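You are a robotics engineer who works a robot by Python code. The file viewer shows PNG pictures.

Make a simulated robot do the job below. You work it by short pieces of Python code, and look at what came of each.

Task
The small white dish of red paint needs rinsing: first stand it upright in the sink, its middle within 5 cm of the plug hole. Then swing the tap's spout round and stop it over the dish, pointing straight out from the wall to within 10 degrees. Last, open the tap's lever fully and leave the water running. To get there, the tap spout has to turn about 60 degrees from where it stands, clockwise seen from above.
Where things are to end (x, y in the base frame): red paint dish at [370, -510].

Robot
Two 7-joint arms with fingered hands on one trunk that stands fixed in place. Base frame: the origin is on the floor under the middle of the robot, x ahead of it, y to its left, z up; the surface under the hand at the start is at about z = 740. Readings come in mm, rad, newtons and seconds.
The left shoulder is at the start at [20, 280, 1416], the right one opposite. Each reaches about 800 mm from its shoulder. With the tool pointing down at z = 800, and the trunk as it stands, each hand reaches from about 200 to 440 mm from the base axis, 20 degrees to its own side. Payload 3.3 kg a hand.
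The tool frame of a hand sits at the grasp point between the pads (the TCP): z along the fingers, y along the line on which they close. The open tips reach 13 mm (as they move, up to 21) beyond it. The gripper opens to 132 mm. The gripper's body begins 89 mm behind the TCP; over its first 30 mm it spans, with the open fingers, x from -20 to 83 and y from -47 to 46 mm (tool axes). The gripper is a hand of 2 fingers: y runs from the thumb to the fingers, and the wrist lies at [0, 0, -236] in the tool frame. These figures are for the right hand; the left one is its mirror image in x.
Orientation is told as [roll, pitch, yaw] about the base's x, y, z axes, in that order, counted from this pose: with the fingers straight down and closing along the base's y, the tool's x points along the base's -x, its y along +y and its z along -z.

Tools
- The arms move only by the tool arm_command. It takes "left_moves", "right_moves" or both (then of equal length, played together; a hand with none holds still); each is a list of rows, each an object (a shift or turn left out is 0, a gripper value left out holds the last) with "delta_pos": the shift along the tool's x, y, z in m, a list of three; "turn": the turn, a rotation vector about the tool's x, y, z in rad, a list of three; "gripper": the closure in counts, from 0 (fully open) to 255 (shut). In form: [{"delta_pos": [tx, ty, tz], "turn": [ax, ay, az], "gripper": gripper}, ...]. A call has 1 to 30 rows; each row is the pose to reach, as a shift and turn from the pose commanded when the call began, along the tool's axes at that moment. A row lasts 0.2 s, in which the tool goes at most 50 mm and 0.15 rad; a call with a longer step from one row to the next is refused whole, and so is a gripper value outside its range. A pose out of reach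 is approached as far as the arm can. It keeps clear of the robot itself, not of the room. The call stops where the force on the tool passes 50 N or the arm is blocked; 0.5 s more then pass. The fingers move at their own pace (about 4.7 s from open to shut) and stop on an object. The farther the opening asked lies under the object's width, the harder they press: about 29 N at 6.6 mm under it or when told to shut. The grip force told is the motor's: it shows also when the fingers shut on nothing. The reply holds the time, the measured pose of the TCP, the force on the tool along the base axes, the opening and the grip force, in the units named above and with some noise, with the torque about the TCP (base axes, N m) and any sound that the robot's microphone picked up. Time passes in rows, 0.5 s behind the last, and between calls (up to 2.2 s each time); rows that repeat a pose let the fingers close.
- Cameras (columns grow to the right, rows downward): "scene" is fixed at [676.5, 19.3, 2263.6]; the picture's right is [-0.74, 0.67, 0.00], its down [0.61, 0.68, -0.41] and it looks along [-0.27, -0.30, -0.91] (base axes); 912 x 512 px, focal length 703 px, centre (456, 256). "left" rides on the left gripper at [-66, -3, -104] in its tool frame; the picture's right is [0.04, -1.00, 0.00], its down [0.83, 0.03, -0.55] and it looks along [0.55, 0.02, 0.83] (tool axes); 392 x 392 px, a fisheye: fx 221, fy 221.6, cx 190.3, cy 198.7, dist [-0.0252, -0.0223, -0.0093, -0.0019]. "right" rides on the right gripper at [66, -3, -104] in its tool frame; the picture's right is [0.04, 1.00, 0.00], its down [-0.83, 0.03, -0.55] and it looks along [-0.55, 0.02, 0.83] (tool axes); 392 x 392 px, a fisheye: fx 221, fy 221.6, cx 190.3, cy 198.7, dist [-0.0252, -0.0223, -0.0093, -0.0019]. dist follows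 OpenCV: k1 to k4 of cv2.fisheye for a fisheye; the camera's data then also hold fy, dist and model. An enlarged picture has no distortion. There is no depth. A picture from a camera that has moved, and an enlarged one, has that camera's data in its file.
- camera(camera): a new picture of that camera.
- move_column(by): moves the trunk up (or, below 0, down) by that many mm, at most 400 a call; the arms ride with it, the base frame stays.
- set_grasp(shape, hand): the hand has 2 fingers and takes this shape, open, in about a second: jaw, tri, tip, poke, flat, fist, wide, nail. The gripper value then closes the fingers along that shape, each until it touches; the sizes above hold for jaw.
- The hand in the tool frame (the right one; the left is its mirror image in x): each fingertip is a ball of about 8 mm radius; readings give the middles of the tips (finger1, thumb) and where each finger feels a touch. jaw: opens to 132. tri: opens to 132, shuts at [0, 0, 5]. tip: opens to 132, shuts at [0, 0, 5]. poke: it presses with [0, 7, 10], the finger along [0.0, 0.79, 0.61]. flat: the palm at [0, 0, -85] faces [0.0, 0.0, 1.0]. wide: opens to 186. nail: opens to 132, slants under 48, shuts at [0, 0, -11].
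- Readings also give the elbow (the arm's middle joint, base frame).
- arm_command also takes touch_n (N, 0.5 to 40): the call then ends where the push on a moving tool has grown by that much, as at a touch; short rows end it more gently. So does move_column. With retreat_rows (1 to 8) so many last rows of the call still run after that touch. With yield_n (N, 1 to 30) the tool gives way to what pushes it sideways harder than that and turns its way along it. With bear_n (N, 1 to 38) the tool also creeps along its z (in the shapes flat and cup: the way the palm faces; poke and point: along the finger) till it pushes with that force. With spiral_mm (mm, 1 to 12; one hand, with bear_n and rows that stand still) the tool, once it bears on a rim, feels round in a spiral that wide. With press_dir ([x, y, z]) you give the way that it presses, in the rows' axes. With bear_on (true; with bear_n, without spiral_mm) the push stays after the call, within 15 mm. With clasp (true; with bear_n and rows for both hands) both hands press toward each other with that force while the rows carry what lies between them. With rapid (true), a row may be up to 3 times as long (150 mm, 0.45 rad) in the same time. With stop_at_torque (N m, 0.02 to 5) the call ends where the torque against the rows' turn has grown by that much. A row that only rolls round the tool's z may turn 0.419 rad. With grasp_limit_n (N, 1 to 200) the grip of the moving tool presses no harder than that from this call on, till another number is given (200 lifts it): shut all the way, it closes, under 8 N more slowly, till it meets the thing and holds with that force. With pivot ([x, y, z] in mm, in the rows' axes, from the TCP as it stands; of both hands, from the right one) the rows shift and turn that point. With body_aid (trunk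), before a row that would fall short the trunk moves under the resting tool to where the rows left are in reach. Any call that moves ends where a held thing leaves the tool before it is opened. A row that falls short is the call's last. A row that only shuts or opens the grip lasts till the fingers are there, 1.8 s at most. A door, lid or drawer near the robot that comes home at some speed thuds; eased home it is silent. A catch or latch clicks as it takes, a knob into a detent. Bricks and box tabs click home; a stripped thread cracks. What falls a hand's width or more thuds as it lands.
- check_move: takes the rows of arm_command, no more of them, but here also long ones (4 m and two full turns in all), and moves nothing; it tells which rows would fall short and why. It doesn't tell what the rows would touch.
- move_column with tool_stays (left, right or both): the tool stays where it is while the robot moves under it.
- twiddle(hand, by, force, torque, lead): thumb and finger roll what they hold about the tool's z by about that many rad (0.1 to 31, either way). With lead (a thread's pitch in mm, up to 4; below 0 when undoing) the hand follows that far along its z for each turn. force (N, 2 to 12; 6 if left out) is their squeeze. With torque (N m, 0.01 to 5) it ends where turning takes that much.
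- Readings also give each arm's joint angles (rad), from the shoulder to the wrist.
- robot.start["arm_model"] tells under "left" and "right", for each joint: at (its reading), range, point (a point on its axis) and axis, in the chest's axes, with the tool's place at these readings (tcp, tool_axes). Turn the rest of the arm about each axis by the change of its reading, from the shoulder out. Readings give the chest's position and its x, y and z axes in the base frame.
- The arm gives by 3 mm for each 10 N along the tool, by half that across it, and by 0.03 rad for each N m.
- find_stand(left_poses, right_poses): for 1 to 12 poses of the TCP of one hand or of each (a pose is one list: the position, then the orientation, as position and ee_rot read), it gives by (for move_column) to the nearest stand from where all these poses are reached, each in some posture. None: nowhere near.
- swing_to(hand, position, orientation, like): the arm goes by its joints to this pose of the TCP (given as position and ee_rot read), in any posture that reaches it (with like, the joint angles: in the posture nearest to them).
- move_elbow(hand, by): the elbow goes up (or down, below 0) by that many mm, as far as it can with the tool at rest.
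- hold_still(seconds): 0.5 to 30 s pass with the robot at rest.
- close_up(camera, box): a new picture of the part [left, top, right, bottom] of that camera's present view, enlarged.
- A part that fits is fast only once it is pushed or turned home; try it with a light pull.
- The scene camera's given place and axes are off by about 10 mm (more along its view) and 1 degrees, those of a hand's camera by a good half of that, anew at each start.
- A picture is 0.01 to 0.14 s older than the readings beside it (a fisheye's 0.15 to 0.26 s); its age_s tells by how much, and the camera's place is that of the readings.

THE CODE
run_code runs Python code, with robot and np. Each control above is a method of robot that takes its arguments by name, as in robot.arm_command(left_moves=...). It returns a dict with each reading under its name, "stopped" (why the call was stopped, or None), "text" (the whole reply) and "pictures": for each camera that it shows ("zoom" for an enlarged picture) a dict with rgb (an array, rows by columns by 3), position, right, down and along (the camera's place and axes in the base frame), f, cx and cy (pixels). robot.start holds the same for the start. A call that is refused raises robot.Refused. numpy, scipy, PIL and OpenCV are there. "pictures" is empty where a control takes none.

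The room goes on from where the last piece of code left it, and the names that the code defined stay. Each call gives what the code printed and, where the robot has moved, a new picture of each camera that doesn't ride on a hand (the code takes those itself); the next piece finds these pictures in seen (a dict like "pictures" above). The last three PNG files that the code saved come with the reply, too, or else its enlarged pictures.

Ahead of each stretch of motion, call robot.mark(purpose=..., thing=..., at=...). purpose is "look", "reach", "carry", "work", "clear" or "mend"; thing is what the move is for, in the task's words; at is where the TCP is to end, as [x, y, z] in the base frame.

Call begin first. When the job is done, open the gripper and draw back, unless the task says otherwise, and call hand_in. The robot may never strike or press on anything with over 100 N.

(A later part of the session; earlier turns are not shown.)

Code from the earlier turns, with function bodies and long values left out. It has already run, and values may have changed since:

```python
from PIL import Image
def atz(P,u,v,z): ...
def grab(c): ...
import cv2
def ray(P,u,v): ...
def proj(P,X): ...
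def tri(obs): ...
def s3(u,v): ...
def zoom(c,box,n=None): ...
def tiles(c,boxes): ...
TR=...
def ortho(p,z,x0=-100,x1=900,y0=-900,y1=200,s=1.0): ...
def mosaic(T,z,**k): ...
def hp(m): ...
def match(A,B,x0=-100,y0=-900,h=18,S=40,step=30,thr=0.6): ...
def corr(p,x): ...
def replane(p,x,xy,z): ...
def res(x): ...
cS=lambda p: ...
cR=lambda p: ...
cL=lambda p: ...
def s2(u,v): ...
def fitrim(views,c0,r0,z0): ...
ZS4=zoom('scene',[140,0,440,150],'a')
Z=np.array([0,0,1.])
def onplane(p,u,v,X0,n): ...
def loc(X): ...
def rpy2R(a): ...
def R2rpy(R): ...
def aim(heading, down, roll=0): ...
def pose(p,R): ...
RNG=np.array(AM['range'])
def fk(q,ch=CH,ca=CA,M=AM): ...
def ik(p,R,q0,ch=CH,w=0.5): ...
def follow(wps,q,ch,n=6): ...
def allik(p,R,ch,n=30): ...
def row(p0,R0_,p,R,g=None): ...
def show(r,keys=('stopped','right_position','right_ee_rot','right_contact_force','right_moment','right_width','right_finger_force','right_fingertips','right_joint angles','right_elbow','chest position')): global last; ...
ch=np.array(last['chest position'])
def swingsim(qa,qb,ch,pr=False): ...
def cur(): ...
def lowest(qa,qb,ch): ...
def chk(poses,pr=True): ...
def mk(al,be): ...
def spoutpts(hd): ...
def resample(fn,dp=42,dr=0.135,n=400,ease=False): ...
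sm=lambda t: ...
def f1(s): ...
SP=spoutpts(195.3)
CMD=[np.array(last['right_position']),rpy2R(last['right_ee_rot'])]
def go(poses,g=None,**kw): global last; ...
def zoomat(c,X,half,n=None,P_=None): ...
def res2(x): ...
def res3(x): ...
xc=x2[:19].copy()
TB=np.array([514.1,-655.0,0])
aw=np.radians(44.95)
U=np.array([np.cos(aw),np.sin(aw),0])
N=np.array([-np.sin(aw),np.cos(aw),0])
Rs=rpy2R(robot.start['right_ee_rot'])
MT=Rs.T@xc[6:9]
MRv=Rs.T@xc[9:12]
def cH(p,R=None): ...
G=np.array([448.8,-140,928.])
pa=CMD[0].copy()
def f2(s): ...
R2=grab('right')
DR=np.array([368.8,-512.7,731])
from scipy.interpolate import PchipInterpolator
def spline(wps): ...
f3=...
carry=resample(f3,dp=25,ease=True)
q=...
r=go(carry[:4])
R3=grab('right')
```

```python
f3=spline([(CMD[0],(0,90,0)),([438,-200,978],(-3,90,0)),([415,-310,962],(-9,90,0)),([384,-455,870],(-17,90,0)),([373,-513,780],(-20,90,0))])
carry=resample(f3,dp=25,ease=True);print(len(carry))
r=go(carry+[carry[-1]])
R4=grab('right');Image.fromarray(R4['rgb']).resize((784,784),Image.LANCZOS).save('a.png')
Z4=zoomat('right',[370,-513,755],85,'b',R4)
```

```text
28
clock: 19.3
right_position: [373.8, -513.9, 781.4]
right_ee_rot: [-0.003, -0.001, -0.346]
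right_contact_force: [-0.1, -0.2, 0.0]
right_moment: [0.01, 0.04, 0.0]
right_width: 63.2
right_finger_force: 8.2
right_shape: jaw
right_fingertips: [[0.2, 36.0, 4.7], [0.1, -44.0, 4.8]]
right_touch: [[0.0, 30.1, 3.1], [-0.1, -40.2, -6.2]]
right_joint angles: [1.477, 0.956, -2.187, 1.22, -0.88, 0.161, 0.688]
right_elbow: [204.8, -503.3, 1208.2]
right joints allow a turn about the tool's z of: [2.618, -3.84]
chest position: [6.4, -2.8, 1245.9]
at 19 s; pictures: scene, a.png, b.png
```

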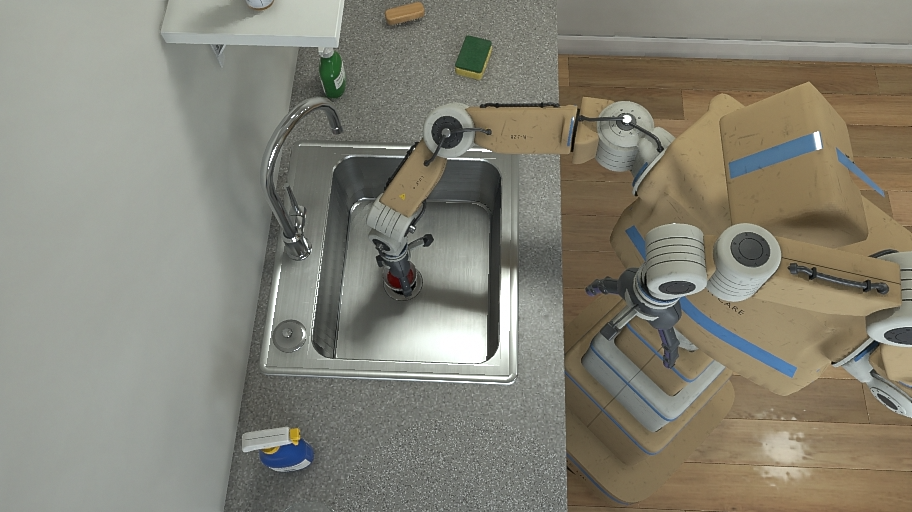

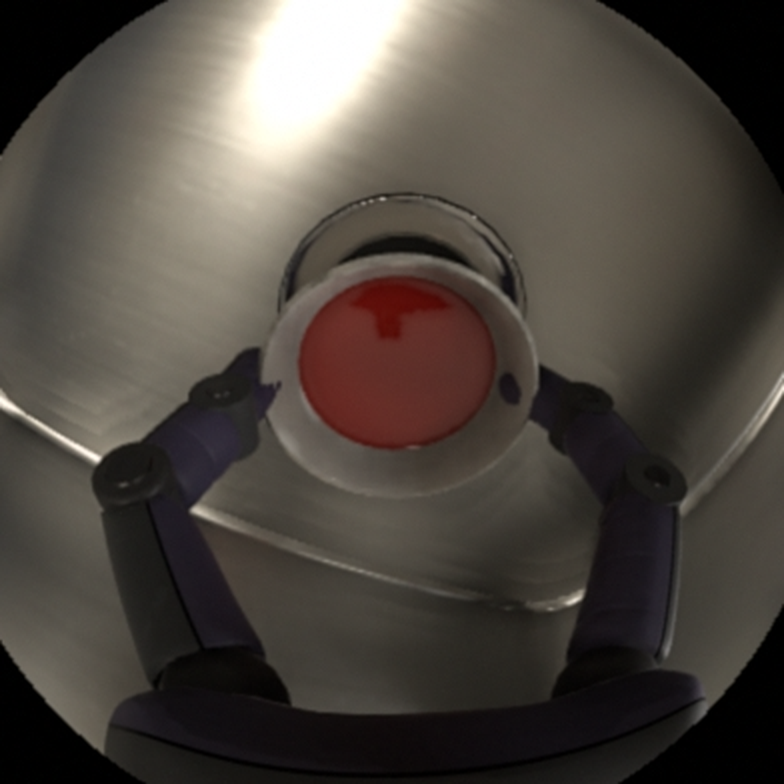

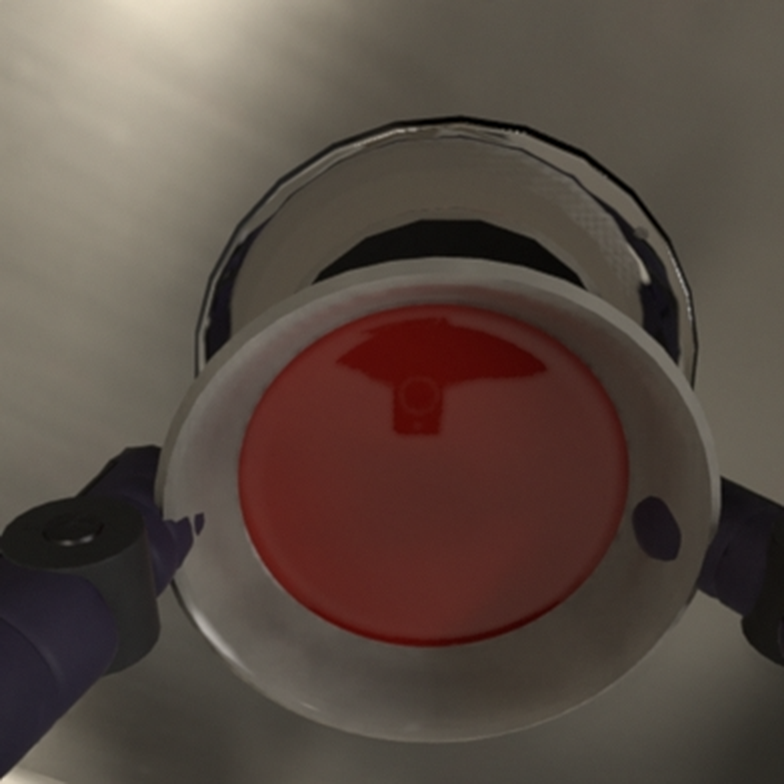

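```python
zs_=[775,770,765,761,758,755,753,751,749,747,745,743,741,739]
r=go([(np.array([373,-513+min(1.5,(780-z)*0.1),z]),aim(-20,90)) for z in zs_],touch_n=2.5)
R5=grab('right');Image.fromarray(np.hstack([R4['rgb'],R5['rgb']])).resize((1568,784),Image.LANCZOS).save('a.png')
```

```text
clock: 21.4
right_position: [373.3, -509.7, 757.0]
right_ee_rot: [-0.003, -0.001, -0.346]
right_contact_force: [0.0, -0.2, -0.7]
right_moment: [-0.02, 0.01, 0.02]
right_width: 62.3
right_finger_force: 8.1
right_shape: jaw
right_fingertips: [[0.5, 34.8, 5.1], [0.1, -44.0, 4.8]]
right_touch: [[-0.5, 30.4, 3.0], [0.3, -40.6, -8.4]]
right_joint angles: [1.398, 0.916, -2.176, 1.155, -0.824, 0.168, 0.688]
right_elbow: [210.1, -496.8, 1194.2]
right joints allow a turn about the tool's z of: [2.618, -3.84]
chest position: [6.4, -2.7, 1245.9]
stopped in row 8 (right hand): the force on the tool changed by as much as was asked; the commanded pose now lies on the row's line, as far along as the tool got
at 21 s; pictures: scene, a.png
```

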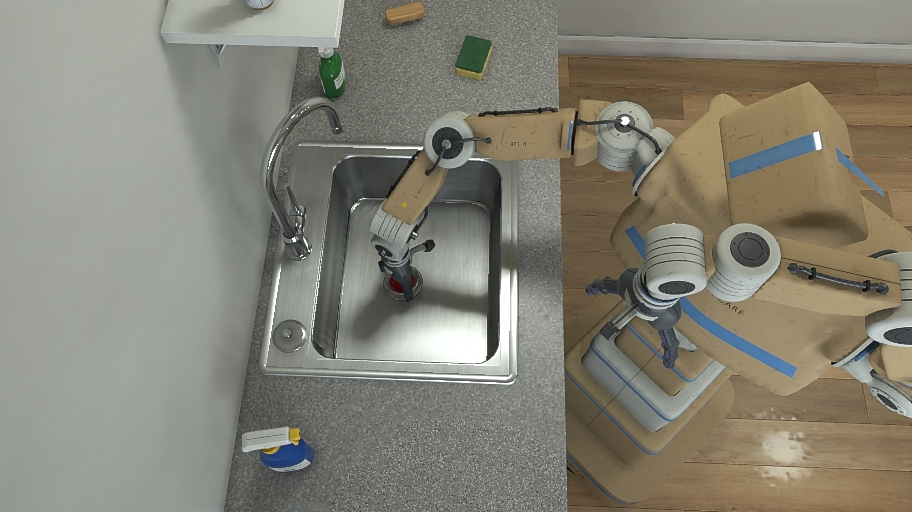

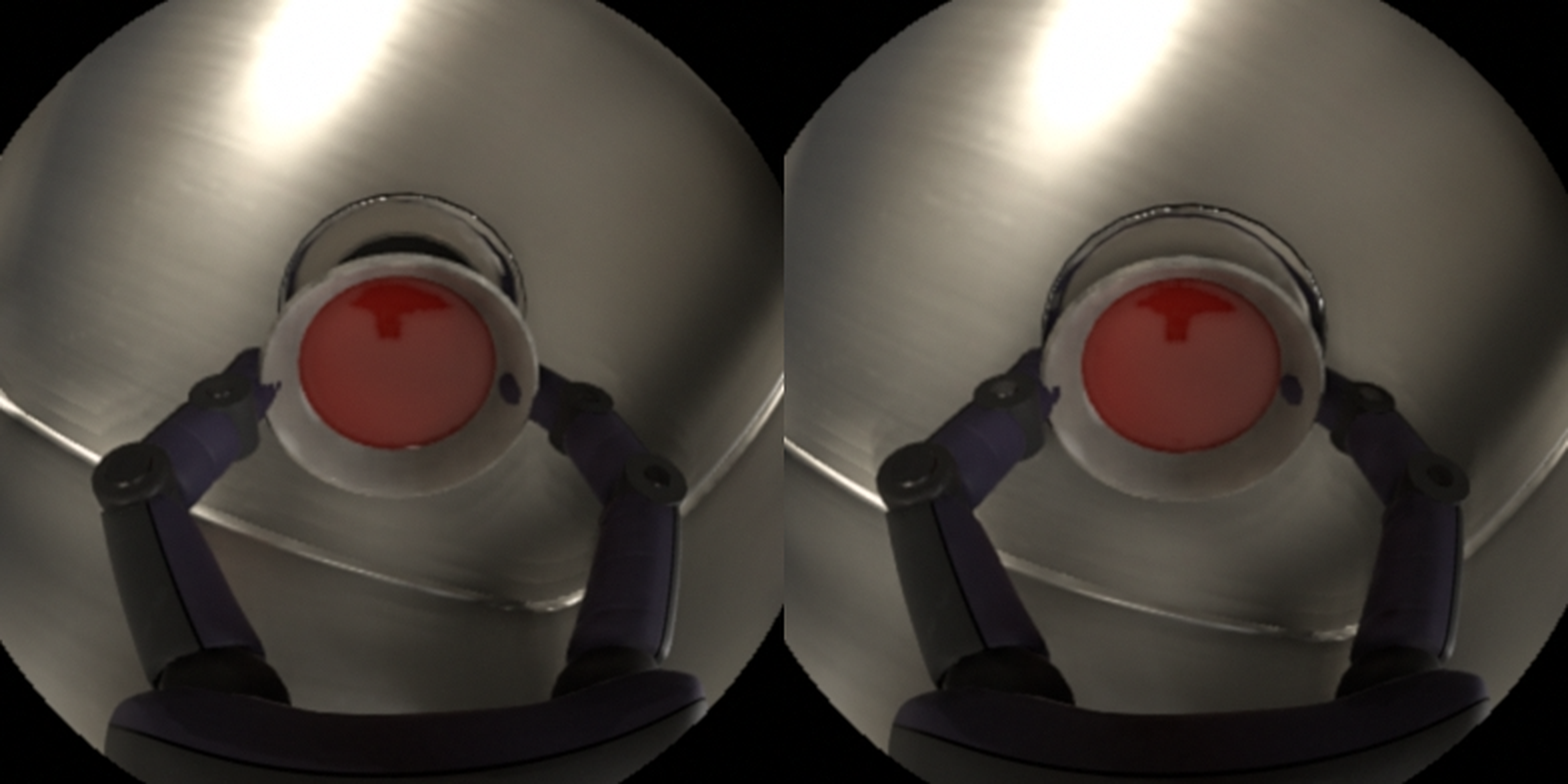

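```python
def hv(h): return np.array([np.cos(np.radians(h)),np.sin(np.radians(h)),0])
H0=np.degrees(np.arctan2(-704.4+655,330-514.1))%360;H1=134.95;RS=np.hypot(-704.4+655,330-514.1);print(H0,RS)
def tipat(h,z=1146): return TB+RS*hv(h)+Z*z
pS=CMD[0].copy()
def plan(h0,d,hl=-30,dl=20):
    A=aim(h0,d);w=[(pS+[0,0,60],aim(-20,90)),([340,-560,960],aim(h0*.5-10,45+d/2)),(tipat(H0)-70*A[:,2],A)]
    for s in (0,.25,.5,.75,1): w.append((tipat(H0+(H1-H0)*s),aim(h0+(H1-H0)*s,d)))
    B=w[-1][1];w.append((w[-1][0]-40*B[:,2],B))
    L=aim(hl,dl);w+=[(np.array([468,-700,1050])-150*L[:,2],L),([468,-700,1050],L),(np.array([468,-700,1000])+80*N,L)]
    return w
for d in (0,15,30,45):
    for h0 in (15,-5,-25,-45):
        print(d,h0,chk(plan(h0,d),False)[:150])
```

```text
195.02048492625613 190.61261763062802
0 15 right hand would fall short: row 7, 8, 9, 10 (row 7: joint 2, 4 at its end (1 is at the shoulder); short by 5.0 mm and 0.017 rad; another posture of t
0 -5 right hand would fall short: row 7, 8, 9, 10 (row 7: joint 2, 3, 4 at its end (1 is at the shoulder); short by 40.0 mm and 0.209 rad; another posture 
0 -25 right hand would fall short: row 6, 7, 8, 9, 10 (row 6: joint 2, 3 at its end (1 is at the shoulder); short by 34.0 mm and 0.175 rad; another posture 
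0 -45 right hand would fall short: row 5, 6, 7, 8, 9, 10 (row 5: joint 3 at its end (1 is at the shoulder); short by 34.0 mm and 0.192 rad; another posture 
15 15 right hand would fall short: row 7, 8, 9, 10 (row 7: joint 4 at its end (1 is at the shoulder); short by 15.0 mm and 0.087 rad; another posture of the
15 -5 right hand would fall short: row 7, 8, 9, 10 (row 7: joint 4 at its end (1 is at the shoulder); short by 48.0 mm and 0.279 rad; another posture of the
15 -25 right hand would fall short: row 6, 7, 8, 9, 10, 11, 12 (row 6: the arm can't take that pose from this posture; short by 33.0 mm and 0.175 rad; anothe
15 -45 right hand would fall short: row 5, 6, 7, 8, 9, 10, 11 (row 5: the arm can't take that pose from this posture; short by 23.0 mm and 0.122 rad; another
30 15 right hand would fall short: row 8, 9, 10 (row 8: joint 4, 5 at its end (1 is at the shoulder); short by 51.0 mm and 0.279 rad; another posture of the
30 -5 right hand would fall short: row 8, 9, 10 (row 8: joint 2, 5 at its end (1 is at the shoulder); short by 27.0 mm and 0.14 rad; another posture of the 
30 -25 right hand would fall short: row 7, 8, 9, 10 (row 7: joint 2, 5 at its end (1 is at the shoulder); short by 15.0 mm and 0.087 rad; another posture of 
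30 -45 right hand would fall short: row 7, 8, 9, 10 (row 7: joint 2, 5 at its end (1 is at the shoulder); short by 50.0 mm and 0.279 rad; another posture of 
45 15 every row is in reach
45 -5 right hand would fall short: row 9 (row 9: joint 2, 5 at its end (1 is at the shoulder); short by 7.0 mm and 0.0 rad; another posture of the arm reach
45 -25 right hand would fall short: row 8, 9, 10 (row 8: joint 2, 5 at its end (1 is at the shoulder); short by 27.0 mm and 0.14 rad; another posture of the 
45 -45 right hand would fall short: row 7, 8, 9, 10 (row 7: joint 2, 5 at its end (1 is at the shoulder); short by 13.0 mm and 0.07 rad; another posture of t
at 21 s; pictures: scene
```

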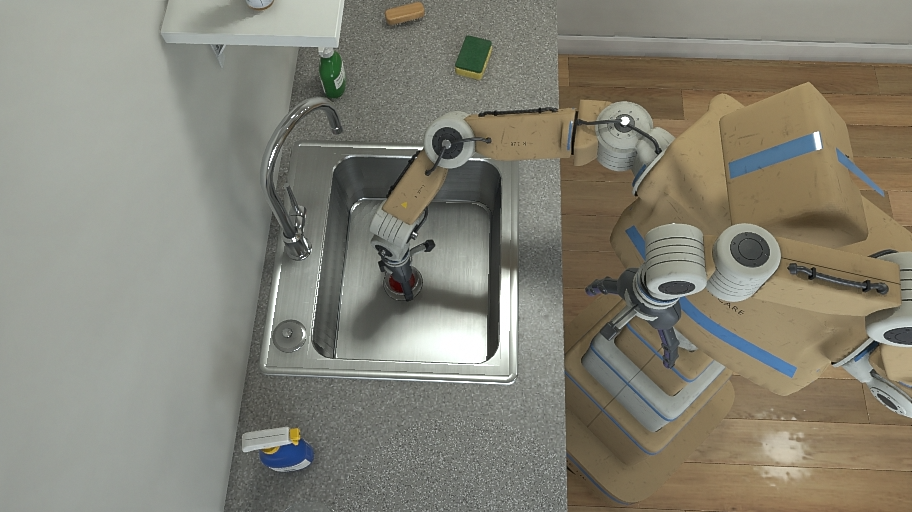

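```python
def plan(h0,h1,d,D,hl=-25,dl=20):
    A=aim(h0,d);w=[(pS+[0,0,max(60,D+10)],aim(-20,90)),(np.array([350,-560,990]),aim(h0*.5-10,45+d/2)),(tipat(H0)-60*A[:,2],A)]
    for s in (0,.25,.5,.75,1): w.append((tipat(H0+(H1-H0)*s),aim(h0+(h1-h0)*s,d)))
    B=w[-1][1];w.append((w[-1][0]-40*B[:,2],B))
    L=aim(hl,dl);w+=[(np.array([468,-700,1050])-150*L[:,2],L),(np.array([468,-700,1050]),L),(np.array([468,-700,1000])+80*N,L),(np.array([468,-700,1030])-50*U,L)]
    return [(p-D*Z,R) for p,R in w]
for D in (0,100,170):
    for d in (10,25):
        for h0,h1 in ((10,-50),(-10,-70),(0,-20),(-15,-15)):
            print(D,d,h0,h1,chk(plan(h0,h1,d,D),False)[22:130])
```

```text
0 10 10 -50 short: row 7, 8, 9, 10 (row 7: joint 4 at its end (1 is at the shoulder); short by 23.0 mm and 0.14 rad; ano
0 10 -10 -70 short: row 6, 7, 8, 9, 10 (row 6: joint 4 at its end (1 is at the shoulder); short by 4.0 mm and 0.017 rad; 
0 10 0 -20 short: row 8, 9, 10 (row 8: joint 4 at its end (1 is at the shoulder); short by 20.0 mm and 0.035 rad; anoth
0 10 -15 -15 short: row 9 (row 9: joint 4 at its end (1 is at the shoulder); short by 41.0 mm and 0.0 rad; another postur
0 25 10 -50 short: row 7, 8, 9, 10 (row 7: joint 4 at its end (1 is at the shoulder); short by 19.0 mm and 0.105 rad; an
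0 25 -10 -70 short: row 7, 8, 9, 10 (row 7: joint 4, 5 at its end (1 is at the shoulder); short by 48.0 mm and 0.262 rad;
0 25 0 -20 short: row 8, 9, 10 (row 8: joint 4 at its end (1 is at the shoulder); short by 5.0 mm and 0.017 rad; anothe
0 25 -15 -15 short: row 9 (row 9: joint 4 at its end (1 is at the shoulder); short by 31.0 mm and 0.0 rad; another postur
100 10 10 -50 short: row 7, 8, 9, 10, 11, 12, 13 (row 7: joint 2, 3 at its end (1 is at the shoulder); short by 22.0 mm an
100 10 -10 -70 short: row 6, 7, 8, 9, 10, 11, 12 (row 6: joint 2, 3 at its end (1 is at the shoulder); short by 13.0 mm and
100 10 0 -20 short: row 9 (row 9: joint 5 at its end (1 is at the shoulder); short by 33.0 mm and 0.0 rad; another postur
100 10 -15 -15 
100 25 10 -50 short: row 9, 10, 11, 12, 13 (row 9: joint 4 at its end (1 is at the shoulder); short by 16.0 mm and 0.0 rad
100 25 -10 -70 short: row 7, 8, 9, 10, 11, 12, 13 (row 7: the arm can't take that pose from this posture; short by 41.0 mm 
100 25 0 -20 short: row 9 (row 9: joint 4 at its end (1 is at the shoulder); short by 17.0 mm and 0.0 rad; another postur
100 25 -15 -15 
170 10 10 -50 
170 10 -10 -70 short: row 3, 6, 9 (row 3: joint 3, 5 at its end (1 is at the shoulder); short by 11.0 mm and 0.035 rad; ano
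170 10 0 -20 
170 10 -15 -15 
170 25 10 -50 short: row 9 (row 9: the arm would meet the robot's body; short by 40.0 mm and 0.0 rad; another posture of t
170 25 -10 -70 short: row 7, 8, 9, 10 (row 7: joint 3, 5 at its end (1 is at the shoulder); short by 38.0 mm and 0.209 rad;
170 25 0 -20 
170 25 -15 -15
at 21 s; pictures: scene
```

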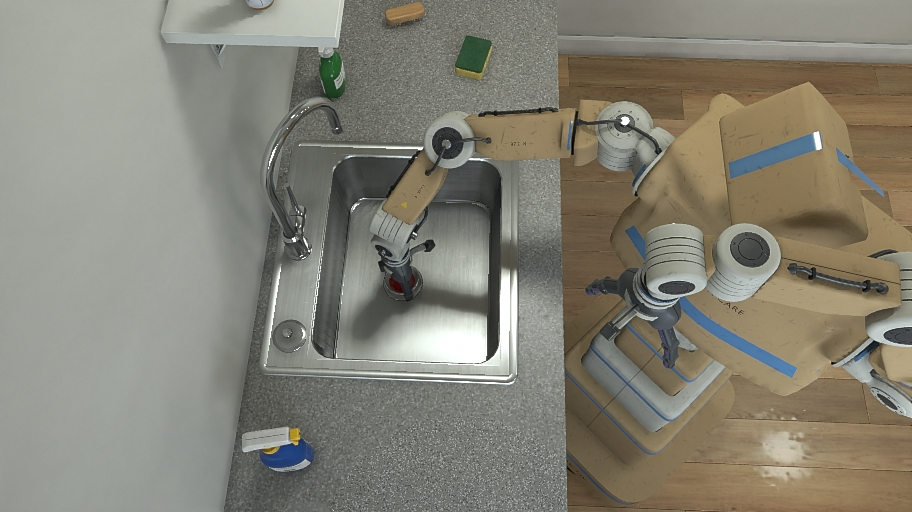

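```python
robot.mark(purpose='clear',thing='small white dish of red paint',at=[373,-510,926])
pr=CMD[0]-1.5*Z;Rp=CMD[1]
r=go([(pr,Rp),(pr,Rp)],g=[150,56])
R6=grab('right');Image.fromarray(R6['rgb']).resize((784,784),Image.LANCZOS).save('a.png')
if r['right_width']>94:
    r=robot.move_column(by=170);show(r);CMD[:]=list(cur());ch=np.array(r['chest position'])
    R7=grab('right');Image.fromarray(R7['rgb']).resize((784,784),Image.LANCZOS).save('b.png')
    zs=zoomat('scene',[371,-511,760],42,'c')
```

```text
clock: 22.9
right_position: [375.2, -510.9, 755.0]
right_ee_rot: [-0.003, -0.001, -0.346]
right_contact_force: [0.2, -0.3, -0.1]
right_moment: [0.01, 0.0, 0.05]
right_width: 102.4
right_finger_force: 0.0
right_shape: jaw
right_fingertips: [[-0.2, 59.8, 5.0], [0.2, -60.3, 4.5]]
right_joint angles: [1.389, 0.909, -2.176, 1.14, -0.819, 0.175, 0.684]
right_elbow: [211.0, -498.6, 1193.9]
right joints allow a turn about the tool's z of: [2.618, -3.84]
chest position: [6.3, -2.6, 1245.9]
clock: 25.5
right_position: [374.5, -511.8, 923.6]
right_ee_rot: [0.002, -0.001, -0.351]
right_contact_force: [0.5, 0.0, 0.0]
right_moment: [-0.01, -0.01, 0.02]
right_width: 102.4
right_finger_force: 0.0
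right_shape: jaw
right_fingertips: [[-0.2, 59.8, 5.0], [0.2, -60.3, 4.5]]
right_joint angles: [1.045, 0.932, -1.477, 0.988, -1.119, -0.077, 0.375]
right_elbow: [188.9, -495.9, 1320.7]
chest position: [3.9, -4.0, 1416.8]
at 26 s; pictures: scene, a.png, b.png, c.png
```

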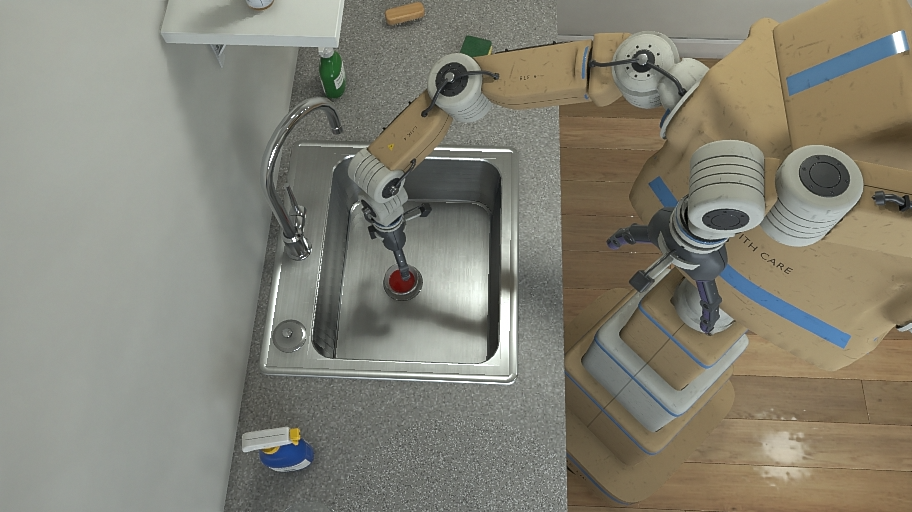

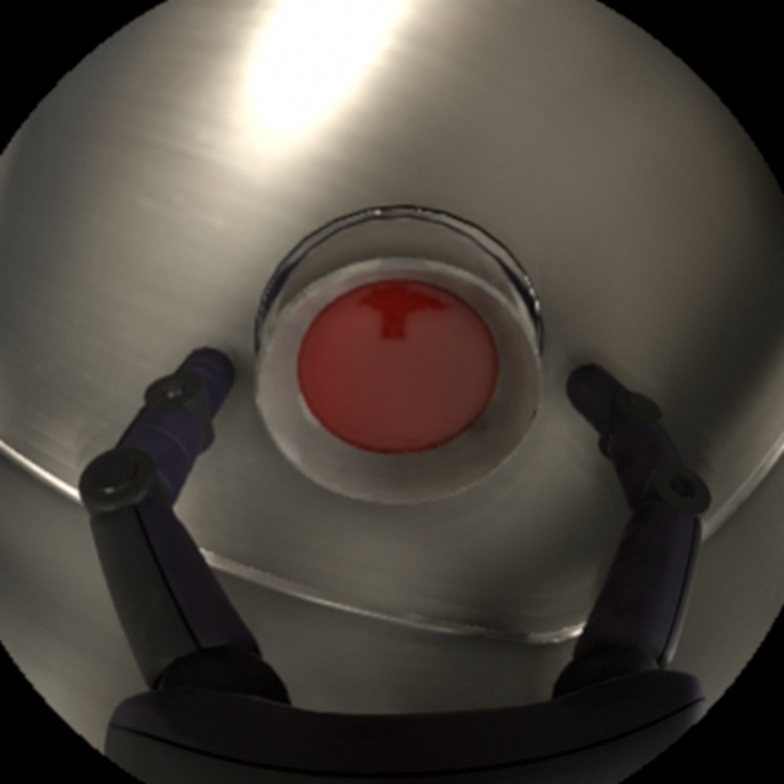

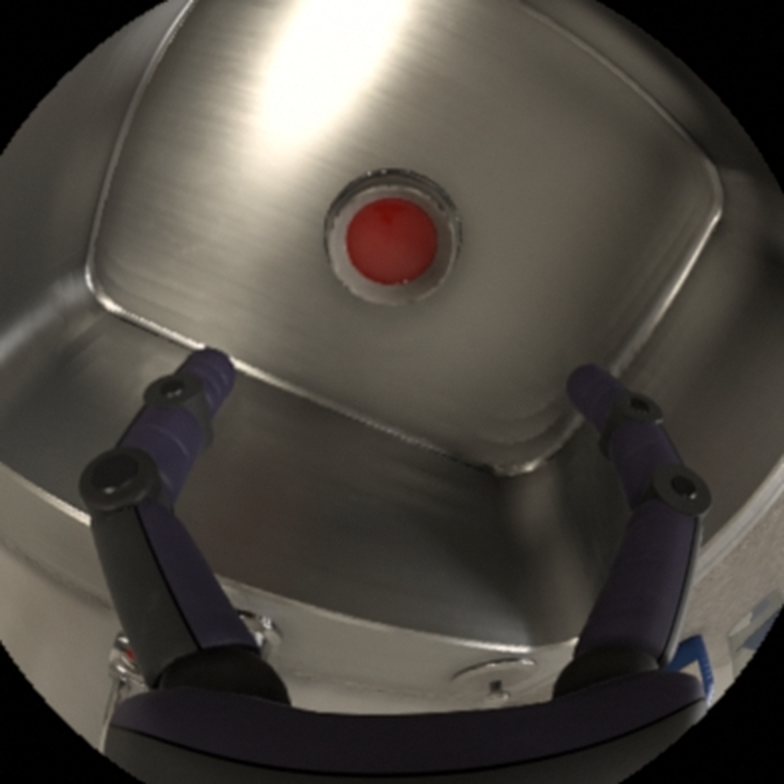

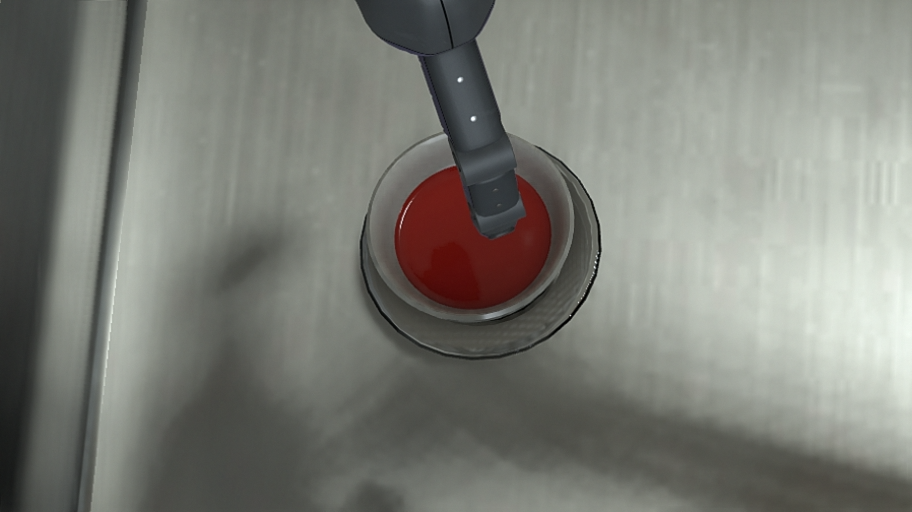

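```python
def handpts(w):
    # rough spheres (x,y,z,r) of the right hand at opening w
    h=w/2+8.5;k=max(h+18,42);S=[]
    for sg in(1,-1):
        for t in np.linspace(0,1,5): S.append((0,sg*(h+(k-h)*t),5-48*t,9+3*t))
        for t in np.linspace(0,1,4): S.append((0,sg*(k+(35-k)*t),-43-50*t,13))
    S+=[(0,0,-125,46),(0,0,-170,45),(0,0,-236,62),(66,0,-104,22),(45,0,-140,22),(-30,0,-115,22)]
    return np.array(S)
def clear(p,R,w,obs,rad):
    S=handpts(w);X=p+S[:,:3]@R.T
    return round(float((np.linalg.norm(X[:,None]-obs[None],axis=2).min(1)-S[:,3]-rad).min()))
SP=spoutpts(H0)
def ikc(p,R,q,ch,k=0.06):
    mid=RNG.mean(1);return ik(p,R,q+k*(mid-q),ch)
for h0,d in((10,10),(15,10),(5,10),(10,15),(10,5)):
    A=aim(h0,d);pre=tipat(H0)-55*A[:,2]
    f4=spline([(CMD[0],(-20,90,0)),([322,-590,1020],(-10,52,0)),([272,-675,1120],(h0-6,d+9,0)),(pre,(h0,d,0))])
    reach=resample(f4,dp=30,dr=0.12,ease=True)
    w=reach[1::2]+[reach[-1]]+[(tipat(H0+(H1-H0)*s),aim(h0+(H1-H0)*s,d)) for s in np.linspace(0,1,7)]
    B=w[-1][1];w.append((w[-1][0]-40*B[:,2],B));L=aim(-25,20)
    w+=[(np.array([468,-700,1050])-150*L[:,2],L),(np.array([468,-700,1050]),L),(np.array([468,-700,1000])+80*N,L),(np.array([468,-700,1030])-50*U,L)]
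    print(h0,d,len(reach),len(w),chk(w,False)[:200],[clear(p,R,100-45*min(1,i/9),SP,12) for i,(p,R) in enumerate(reach)])
    if (h0,d)==(10,10):
        q=np.array(last['right_joint angles'])
        for p,R in w:
            q,e_=ikc(p,R,q,ch);pts=fk(q,ch)[2];print('   ',p.round(),q.round(2),round(e_,1),'el',loc(pts[3]),'wr',loc(pts[5]))
print(loc(atz(cS(ZS4),592,268,911)),loc(atz(cS(ZS4),567,158,1060)))
```

```text
10 10 20 23 every row is in reach [122, 120, 116, 113, 110, 111, 102, 89, 75, 64, 58, 49, 38, 32, 31, 32, 34, 37, 40, 40]
    [ 371. -516.  929.] [ 1.01  0.98 -1.44  1.06 -1.09 -0.12  0.38] 0.0 el [-132.4  340.5 1322.7] wr [  -7.3  208.  1165.3]
    [ 363. -529.  945.] [ 0.92  1.15 -1.36  1.33 -0.99 -0.22  0.41] 0.0 el [-180.9  349.4 1334.7] wr [ -34.4  229.  1178.2]
    [ 350. -547.  968.] [ 0.78  1.36 -1.31  1.6  -0.75 -0.3   0.38] 0.0 el [-234.9  368.4 1360.2] wr [ -76.8  257.3 1192.4]
    [ 334. -572.  998.] [ 0.6   1.58 -1.35  1.78 -0.33 -0.3   0.26] 0.0 el [-277.3  393.1 1400. ] wr [-131.9  285.6 1202.8]
    [ 315. -599. 1031.] [ 0.38  1.73 -1.45  1.82  0.24 -0.2   0.11] 0.0 el [-294.   408.9 1435.3] wr [-195.5  307.2 1206.8]
    [ 293. -628. 1066.] [ 0.17  1.75 -1.59  1.69  0.8  -0.02  0.08] 0.0 el [-294.5  409.8 1440.2] wr [-263.1  320.3 1204.4]
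    [ 276. -656. 1100.] [ 0.05  1.64 -1.73  1.38  1.25  0.11  0.24] 0.0 el [-294.8  409.  1410.2] wr [-323.5  316.7 1199.4]
    [ 272. -684. 1129.] [ 0.83  1.61 -2.52  1.14  1.42  0.18  0.41] 20.1 el [-299.1  414.5 1396.6] wr [-350.8  297.9 1214.7]
    [ 275. -706. 1149.] [ 0.91  1.64 -2.52  1.08  1.42  0.25  0.47] 42.8 el [-303.8  419.2 1402.2] wr [-358.2  283.8 1234.6]
    [ 277. -714. 1156.] [ 0.95  1.65 -2.52  1.06  1.42  0.28  0.5 ] 50.9 el [-305.2  420.6 1403.4] wr [-360.4  278.9 1241.5]
    [ 277. -714. 1156.] [ 0.95  1.65 -2.52  1.06  1.42  0.28  0.5 ] 50.9 el [-305.2  420.6 1403.4] wr [-360.4  278.9 1241.5]
    [ 330. -704. 1146.] [-0.12  1.12 -0.6   0.38  1.15  1.05  0.54] 0.0 el [-261.4  428.3 1274.7] wr [-355.9  228.4 1187. ]
    [ 324. -672. 1146.] [-0.23  1.51 -1.31  1.16  1.38  0.08  0.35] 0.0 el [-291.7  410.6 1373. ] wr [-310.8  286.8 1187. ]
    [ 324. -638. 1146.] [-0.17  1.6  -1.38  1.61  1.38 -0.18  0.02] 0.0 el [-290.3  405.3 1397.8] wr [-256.2  336.5 1187. ]
    [ 330. -606. 1146.] [-0.67  1.55 -0.79  1.91  1.42 -0.41 -0.32] 0.0 el [-291.8  408.7 1383.6] wr [-193.8  375.9 1186.9]
    [ 341. -574. 1146.] [-0.54  1.27 -0.64  2.1   1.39 -0.57 -0.78] 0.0 el [-302.   443.  1319.1] wr [-125.5  403.9 1186.9]
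    [ 358. -546. 1146.] [-0.32  0.82 -0.51  2.16  1.4  -0.63 -1.34] 0.0 el [-259.9  499.5 1212.2] wr [ -53.3  419.6 1186.9]
    [ 379. -520. 1146.] [-0.11  0.36 -0.37  2.08  1.42 -0.52 -1.78] 0.0 el [-155.4  550.2 1140.7] wr [  20.5  422.4 1186.9]
    [ 354. -490. 1153.] [-0.19  0.21 -0.36  2.22  1.4  -0.39 -1.94] 0.0 el [-142.3  596.6 1131.1] wr [  23.9  461.7 1193.9]
    [ 340. -640. 1101.] [-0.53  1.59 -0.83  1.82  1.08 -0.54 -0.05] 0.0 el [-284.7  400.2 1395.9] wr [-188.9  341.7 1182.1]
    [ 468 -700 1050] [ 0.06  1.11 -0.58  1.15  0.32 -0.16 -0.19] 0.0 el [-241.4  411.1 1274.8] wr [-140.6  209.3 1130.8]
    [ 411. -643. 1000.] [-0.13  1.06 -0.69  1.31  0.62 -0.27 -0.23] 0.0 el [-258.3  439.1 1258.3] wr [-140.6  289.3 1080.8]
    [ 433. -735. 1030.] [ 0.    1.08 -0.55  0.98  0.36  0.01 -0.15] 0.0 el [-244.3  419.2 1266.9] wr [-190.6  209.3 1110.8]
15 10 20 23 every row is in reach [122, 120, 116, 112, 111, 111, 100, 86, 72, 62, 56, 47, 36, 29, 28, 29, 32, 36, 39, 40]
5 10 19 22 right hand would fall short: row 17 (row 17: the arm would meet the robot's body; short by 25.0 mm and 0.14 rad; another posture of the arm reaches the last pose; with body_aid the robot looks for a p [122, 120, 116, 112, 110, 110, 98, 84, 71, 62, 56, 45, 36, 33, 34, 36, 38, 40, 40]
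10 15 19 22 right hand would fall short: row 17 (row 17: the arm would meet the robot's body; short by 17.0 mm and 0.087 rad; another posture of the arm reaches the last pose; with body_aid the robot looks for a  [122, 120, 116, 113, 112, 112, 100, 86, 71, 60, 53, 41, 33, 31, 32, 34, 37, 39, 40]
10 5 20 23 every row is in reach [122, 119, 115, 111, 109, 109, 97, 84, 71, 62, 58, 49, 38, 32, 31, 31, 34, 37, 40, 41]
[-412.8   29.3  911. ] [-394.6   38.4 1060. ]
at 26 s; pictures: scene
```

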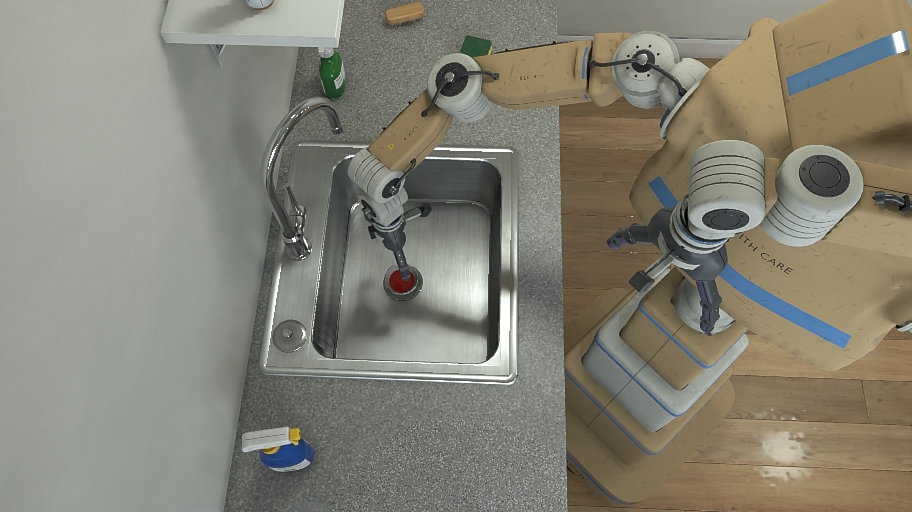

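```python
for h0,h1,d in((-10,-30,20),(-5,-35,20),(-10,-30,28),(-15,-25,20)):
    A=aim(h0,d);pre=tipat(H0)-55*A[:,2]
    f4=spline([(CMD[0],(-20,90,0)),([322,-590,1025],(-16,56,0)),([275,-662,1125],(h0-2,d+9,0)),(pre,(h0,d,0))])
    reach=resample(f4,dp=30,dr=0.12,ease=True)
    w=reach[1::2]+[reach[-1]]+[(tipat(H0+(H1-H0)*s),aim(h0+(h1-h0)*s,d)) for s in np.linspace(0,1,7)]
    B=w[-1][1];w.append((w[-1][0]-40*B[:,2],B));L=aim(-25,20)
    w+=[(np.array([468,-700,1050])-150*L[:,2],L),(np.array([468,-700,1050]),L),(np.array([468,-700,1000])+80*N,L),(np.array([468,-700,1030])-50*U,L)]
    print(h0,h1,d,len(reach),len(w),chk(w,False)[:200],[clear(p,R,100-45*min(1,i/9),SP,12) for i,(p,R) in enumerate(reach)])
    q=np.array(last['right_joint angles'])
    for i,(p,R) in enumerate(w):
        q,e_=ikc(p,R,q,ch,0.15);pts=fk(q,ch)[2]
        if i>7 and i%2==0: print('   ',p.round(),q.round(2),round(e_,1),'el',loc(pts[3]),'wr',loc(pts[5]))
```

```text
-10 -30 20 17 21 every row is in reach [122, 118, 113, 109, 108, 98, 82, 68, 61, 54, 43, 39, 38, 37, 38, 38, 38]
    [ 279. -695. 1165.] [-0.1   1.79 -1.62  1.52  1.33 -0.09  0.32] 0.0 el [-289.   406.1 1453. ] wr [-322.4  319.2 1245.6]
    [ 324. -672. 1146.] [-0.05  1.77 -1.44  1.67  1.11 -0.2   0.18] 0.0 el [-287.5  403.7 1446.7] wr [-262.9  311.3 1226.8]
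    [ 330. -606. 1146.] [-0.05  1.74 -1.38  2.04  1.18 -0.49 -0.16] 0.0 el [-286.8  402.  1438.6] wr [-189.4  366.2 1226.8]
    [ 358. -546. 1146.] [-0.02  1.49 -1.19  2.24  1.31 -0.79 -0.65] 0.0 el [-282.3  402.5 1368.4] wr [-103.2  398.5 1226.7]
    [ 347. -501. 1160.] [-0.42  1.01 -0.53  2.44  1.42 -0.82 -1.38] 0.0 el [-286.3  476.  1255.2] wr [ -67.4  441.4 1240.4]
    [ 468 -700 1050] [ 0.04  1.09 -0.52  1.15  0.3  -0.16 -0.22] 0.0 el [-241.7  413.9 1271.2] wr [-140.6  209.3 1130.8]
    [ 433. -735. 1030.] [ 0.03  1.1  -0.64  0.97  0.39  0.   -0.1 ] 0.0 el [-243.5  415.8 1270.6] wr [-190.6  209.3 1110.8]
-5 -35 20 17 21 every row is in reach [122, 118, 113, 109, 109, 98, 81, 67, 60, 52, 41, 36, 34, 35, 36, 38, 39]
    [ 279. -700. 1165.] [-0.08  1.74 -1.65  1.35  1.37  0.01  0.41] 0.0 el [-291.9  407.2 1439.8] wr [-341.3  304.6 1245.6]
    [ 324. -672. 1146.] [-0.04  1.76 -1.46  1.61  1.12 -0.12  0.2 ] 0.0 el [-288.2  403.9 1443.6] wr [-273.7  304.2 1226.8]
    [ 330. -606. 1146.] [-0.04  1.74 -1.39  2.04  1.18 -0.49 -0.16] 0.0 el [-287.2  402.4 1438.5] wr [-189.4  366.2 1226.8]
    [ 358. -546. 1146.] [-0.08  1.41 -1.08  2.26  1.39 -0.85 -0.79] 0.0 el [-280.2  407.  1346. ] wr [ -90.8  402.2 1226.7]
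    [ 349. -499. 1160.] [-0.34  0.68 -0.39  2.45  1.42 -0.83 -1.73] 0.0 el [-246.3  525.9 1189.4] wr [ -45.2  446.3 1240.4]
    [ 468 -700 1050] [ 0.04  1.09 -0.52  1.15  0.3  -0.16 -0.22] 0.0 el [-241.7  414.  1271.1] wr [-140.6  209.3 1130.8]
    [ 433. -735. 1030.] [ 0.03  1.1  -0.63  0.97  0.39  0.   -0.1 ] 0.0 el [-243.5  415.8 1270.6] wr [-190.6  209.3 1110.8]
-10 -30 28 18 22 every row is in reach [122, 119, 115, 112, 111, 107, 90, 74, 63, 58, 48, 41, 39, 37, 37, 36, 37, 37]
    [ 282. -696. 1172.] [ 0.1   1.94 -1.64  1.65  1.03  0.02  0.32] 0.0 el [-291.3  421.  1496.8] wr [-312.9  305.7 1282.7]
    [ 330. -704. 1146.] [ 0.12  1.83 -1.45  1.53  0.82  0.03  0.32] 0.0 el [-291.2  410.6 1464.8] wr [-285.   265.9 1256.9]
    [ 324. -638. 1146.] [ 0.11  1.9  -1.45  1.95  0.84 -0.32  0.12] 0.0 el [-289.4  414.6 1484.8] wr [-221.8  329.5 1256.9]
    [ 341. -574. 1146.] [ 0.16  1.8  -1.36  2.23  0.85 -0.71 -0.11] 0.0 el [-290.2  408.2 1458. ] wr [-142.5  372.9 1256.9]
    [ 379. -520. 1146.] [ 0.2   1.47 -1.16  2.31  1.01 -1.11 -0.54] 0.0 el [-272.9  394.5 1366.9] wr [ -54.2  392.1 1256.9]
    [ 340. -640. 1101.] [-0.63  0.51  0.69  1.89 -0.22 -0.31 -0.78] 0.0 el [-286.8  591.1 1206.6] wr [-188.9  341.8 1182. ]
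    [ 411. -643. 1000.] [-0.3   0.64  0.17  1.36  0.12 -0.1  -0.81] 0.0 el [-239.8  515.8 1189.1] wr [-140.5  289.4 1080.7]
-15 -25 20 17 21 every row is in reach [122, 118, 113, 109, 107, 98, 82, 68, 62, 56, 45, 42, 41, 40, 39, 39, 38]
    [ 280. -691. 1165.] [-0.04  1.82 -1.63  1.66  1.28 -0.19  0.24] 0.0 el [-289.7  408.6 1462.5] wr [-302.3  332.  1245.6]
    [ 324. -672. 1146.] [ 0.    1.77 -1.46  1.73  1.09 -0.27  0.15] 0.0 el [-288.8  405.2 1448.4] wr [-251.7  317.7 1226.8]
    [ 330. -606. 1146.] [-0.02  1.74 -1.4   2.04  1.18 -0.49 -0.17] 0.0 el [-287.8  402.9 1438.4] wr [-189.4  366.2 1226.8]
    [ 358. -546. 1146.] [ 0.01  1.55 -1.26  2.22  1.25 -0.72 -0.54] 0.0 el [-284.4  401.  1386.1] wr [-115.3  394.  1226.7]
    [ 345. -504. 1160.] [-0.44  1.3  -0.71  2.42  1.42 -0.76 -1.05] 0.0 el [-295.3  432.7 1323. ] wr [ -89.   434.6 1240.4]
    [ 468 -700 1050] [ 0.08  1.12 -0.63  1.15  0.34 -0.17 -0.16] 0.0 el [-241.   408.6 1278. ] wr [-140.6  209.3 1130.8]
    [ 433. -735. 1030.] [ 0.06  1.11 -0.71  0.96  0.42 -0.01 -0.05] 0.0 el [-242.5  412.6 1274. ] wr [-190.6  209.3 1110.8]
at 26 s; pictures: scene
```

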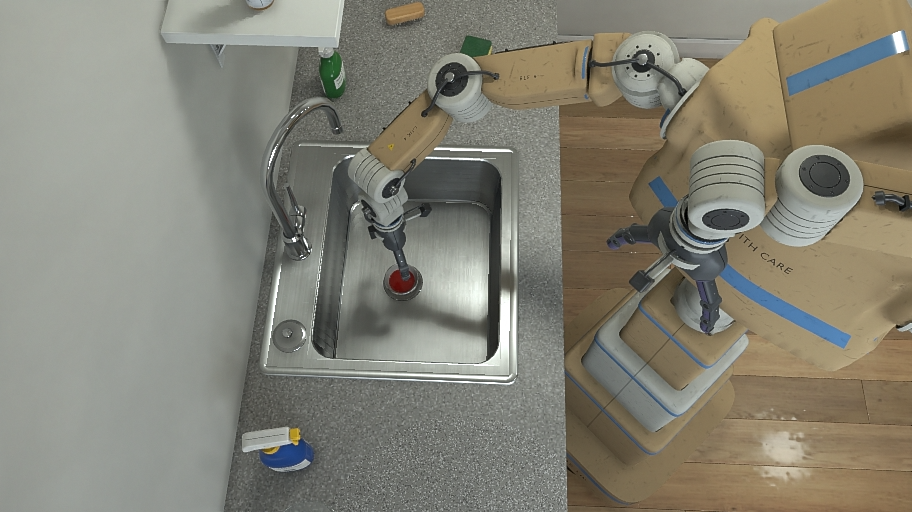

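```python
h0,h1,d=-10,-30,22
A=aim(h0,d);pre=tipat(H0)-55*A[:,2]
f4=spline([(CMD[0],(-20,90,0)),([322,-590,1025],(-16,56,0)),([275,-662,1125],(h0-2,d+9,0)),(pre,(h0,d,0))])
reach=resample(f4,dp=30,dr=0.12,ease=True)
robot.mark(purpose='reach',thing="tap's spout",at=tipat(H0).round().tolist())
r=go(reach+[reach[-1]],g=140)
R8=grab('right');R8pose=cur()
def overlay(pic,cam,pts,n,sc=2):
    im=cv2.resize(pic['rgb'],None,fx=sc,fy=sc,interpolation=cv2.INTER_CUBIC)
    for uv in proj(cam,pts):
        if np.all(np.abs(uv)<5000): cv2.circle(im,(int(round((uv[0]+.5)*sc-.5)),int(round((uv[1]+.5)*sc-.5))),2,(0,255,0),-1)
    Image.fromarray(im).save(n+'.png')
LT=np.array([467.2,-700.7,1069.3]);LR=np.array([471.9,-698.6,974.7])
MOD=np.vstack([SP,np.linspace(LR,LT,8)])
overlay(R8,cH(R8),MOD,'a',3)
Z8=zoomat('right',tipat(H0,1135),55,None,R8);overlay(Z8,cH(Z8),MOD,'b')
Z8l=zoomat('right',(LT+LR)/2+[10,10,-15],55,None,R8);overlay(Z8l,cH(Z8l),MOD,'c')
```

```text
clock: 30.1
right_position: [279.0, -694.4, 1167.6]
right_ee_rot: [-0.006, -1.184, -0.175]
right_contact_force: [0.8, 0.9, 0.4]
right_moment: [-0.03, -0.03, 0.02]
right_width: 59.0
right_finger_force: 0.1
right_shape: jaw
right_fingertips: [[0.3, 36.6, 5.0], [-0.7, -37.9, 5.0]]
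right_joint angles: [0.799, 1.948, -2.068, 1.676, 0.869, 0.115, 0.122]
right_elbow: [-48.7, -558.9, 1464.9]
right joints allow a turn about the tool's z of: [3.84, -3.316]
chest position: [2.4, -4.6, 1415.8]
at 30 s; pictures: scene, a.png, b.png, c.png
```

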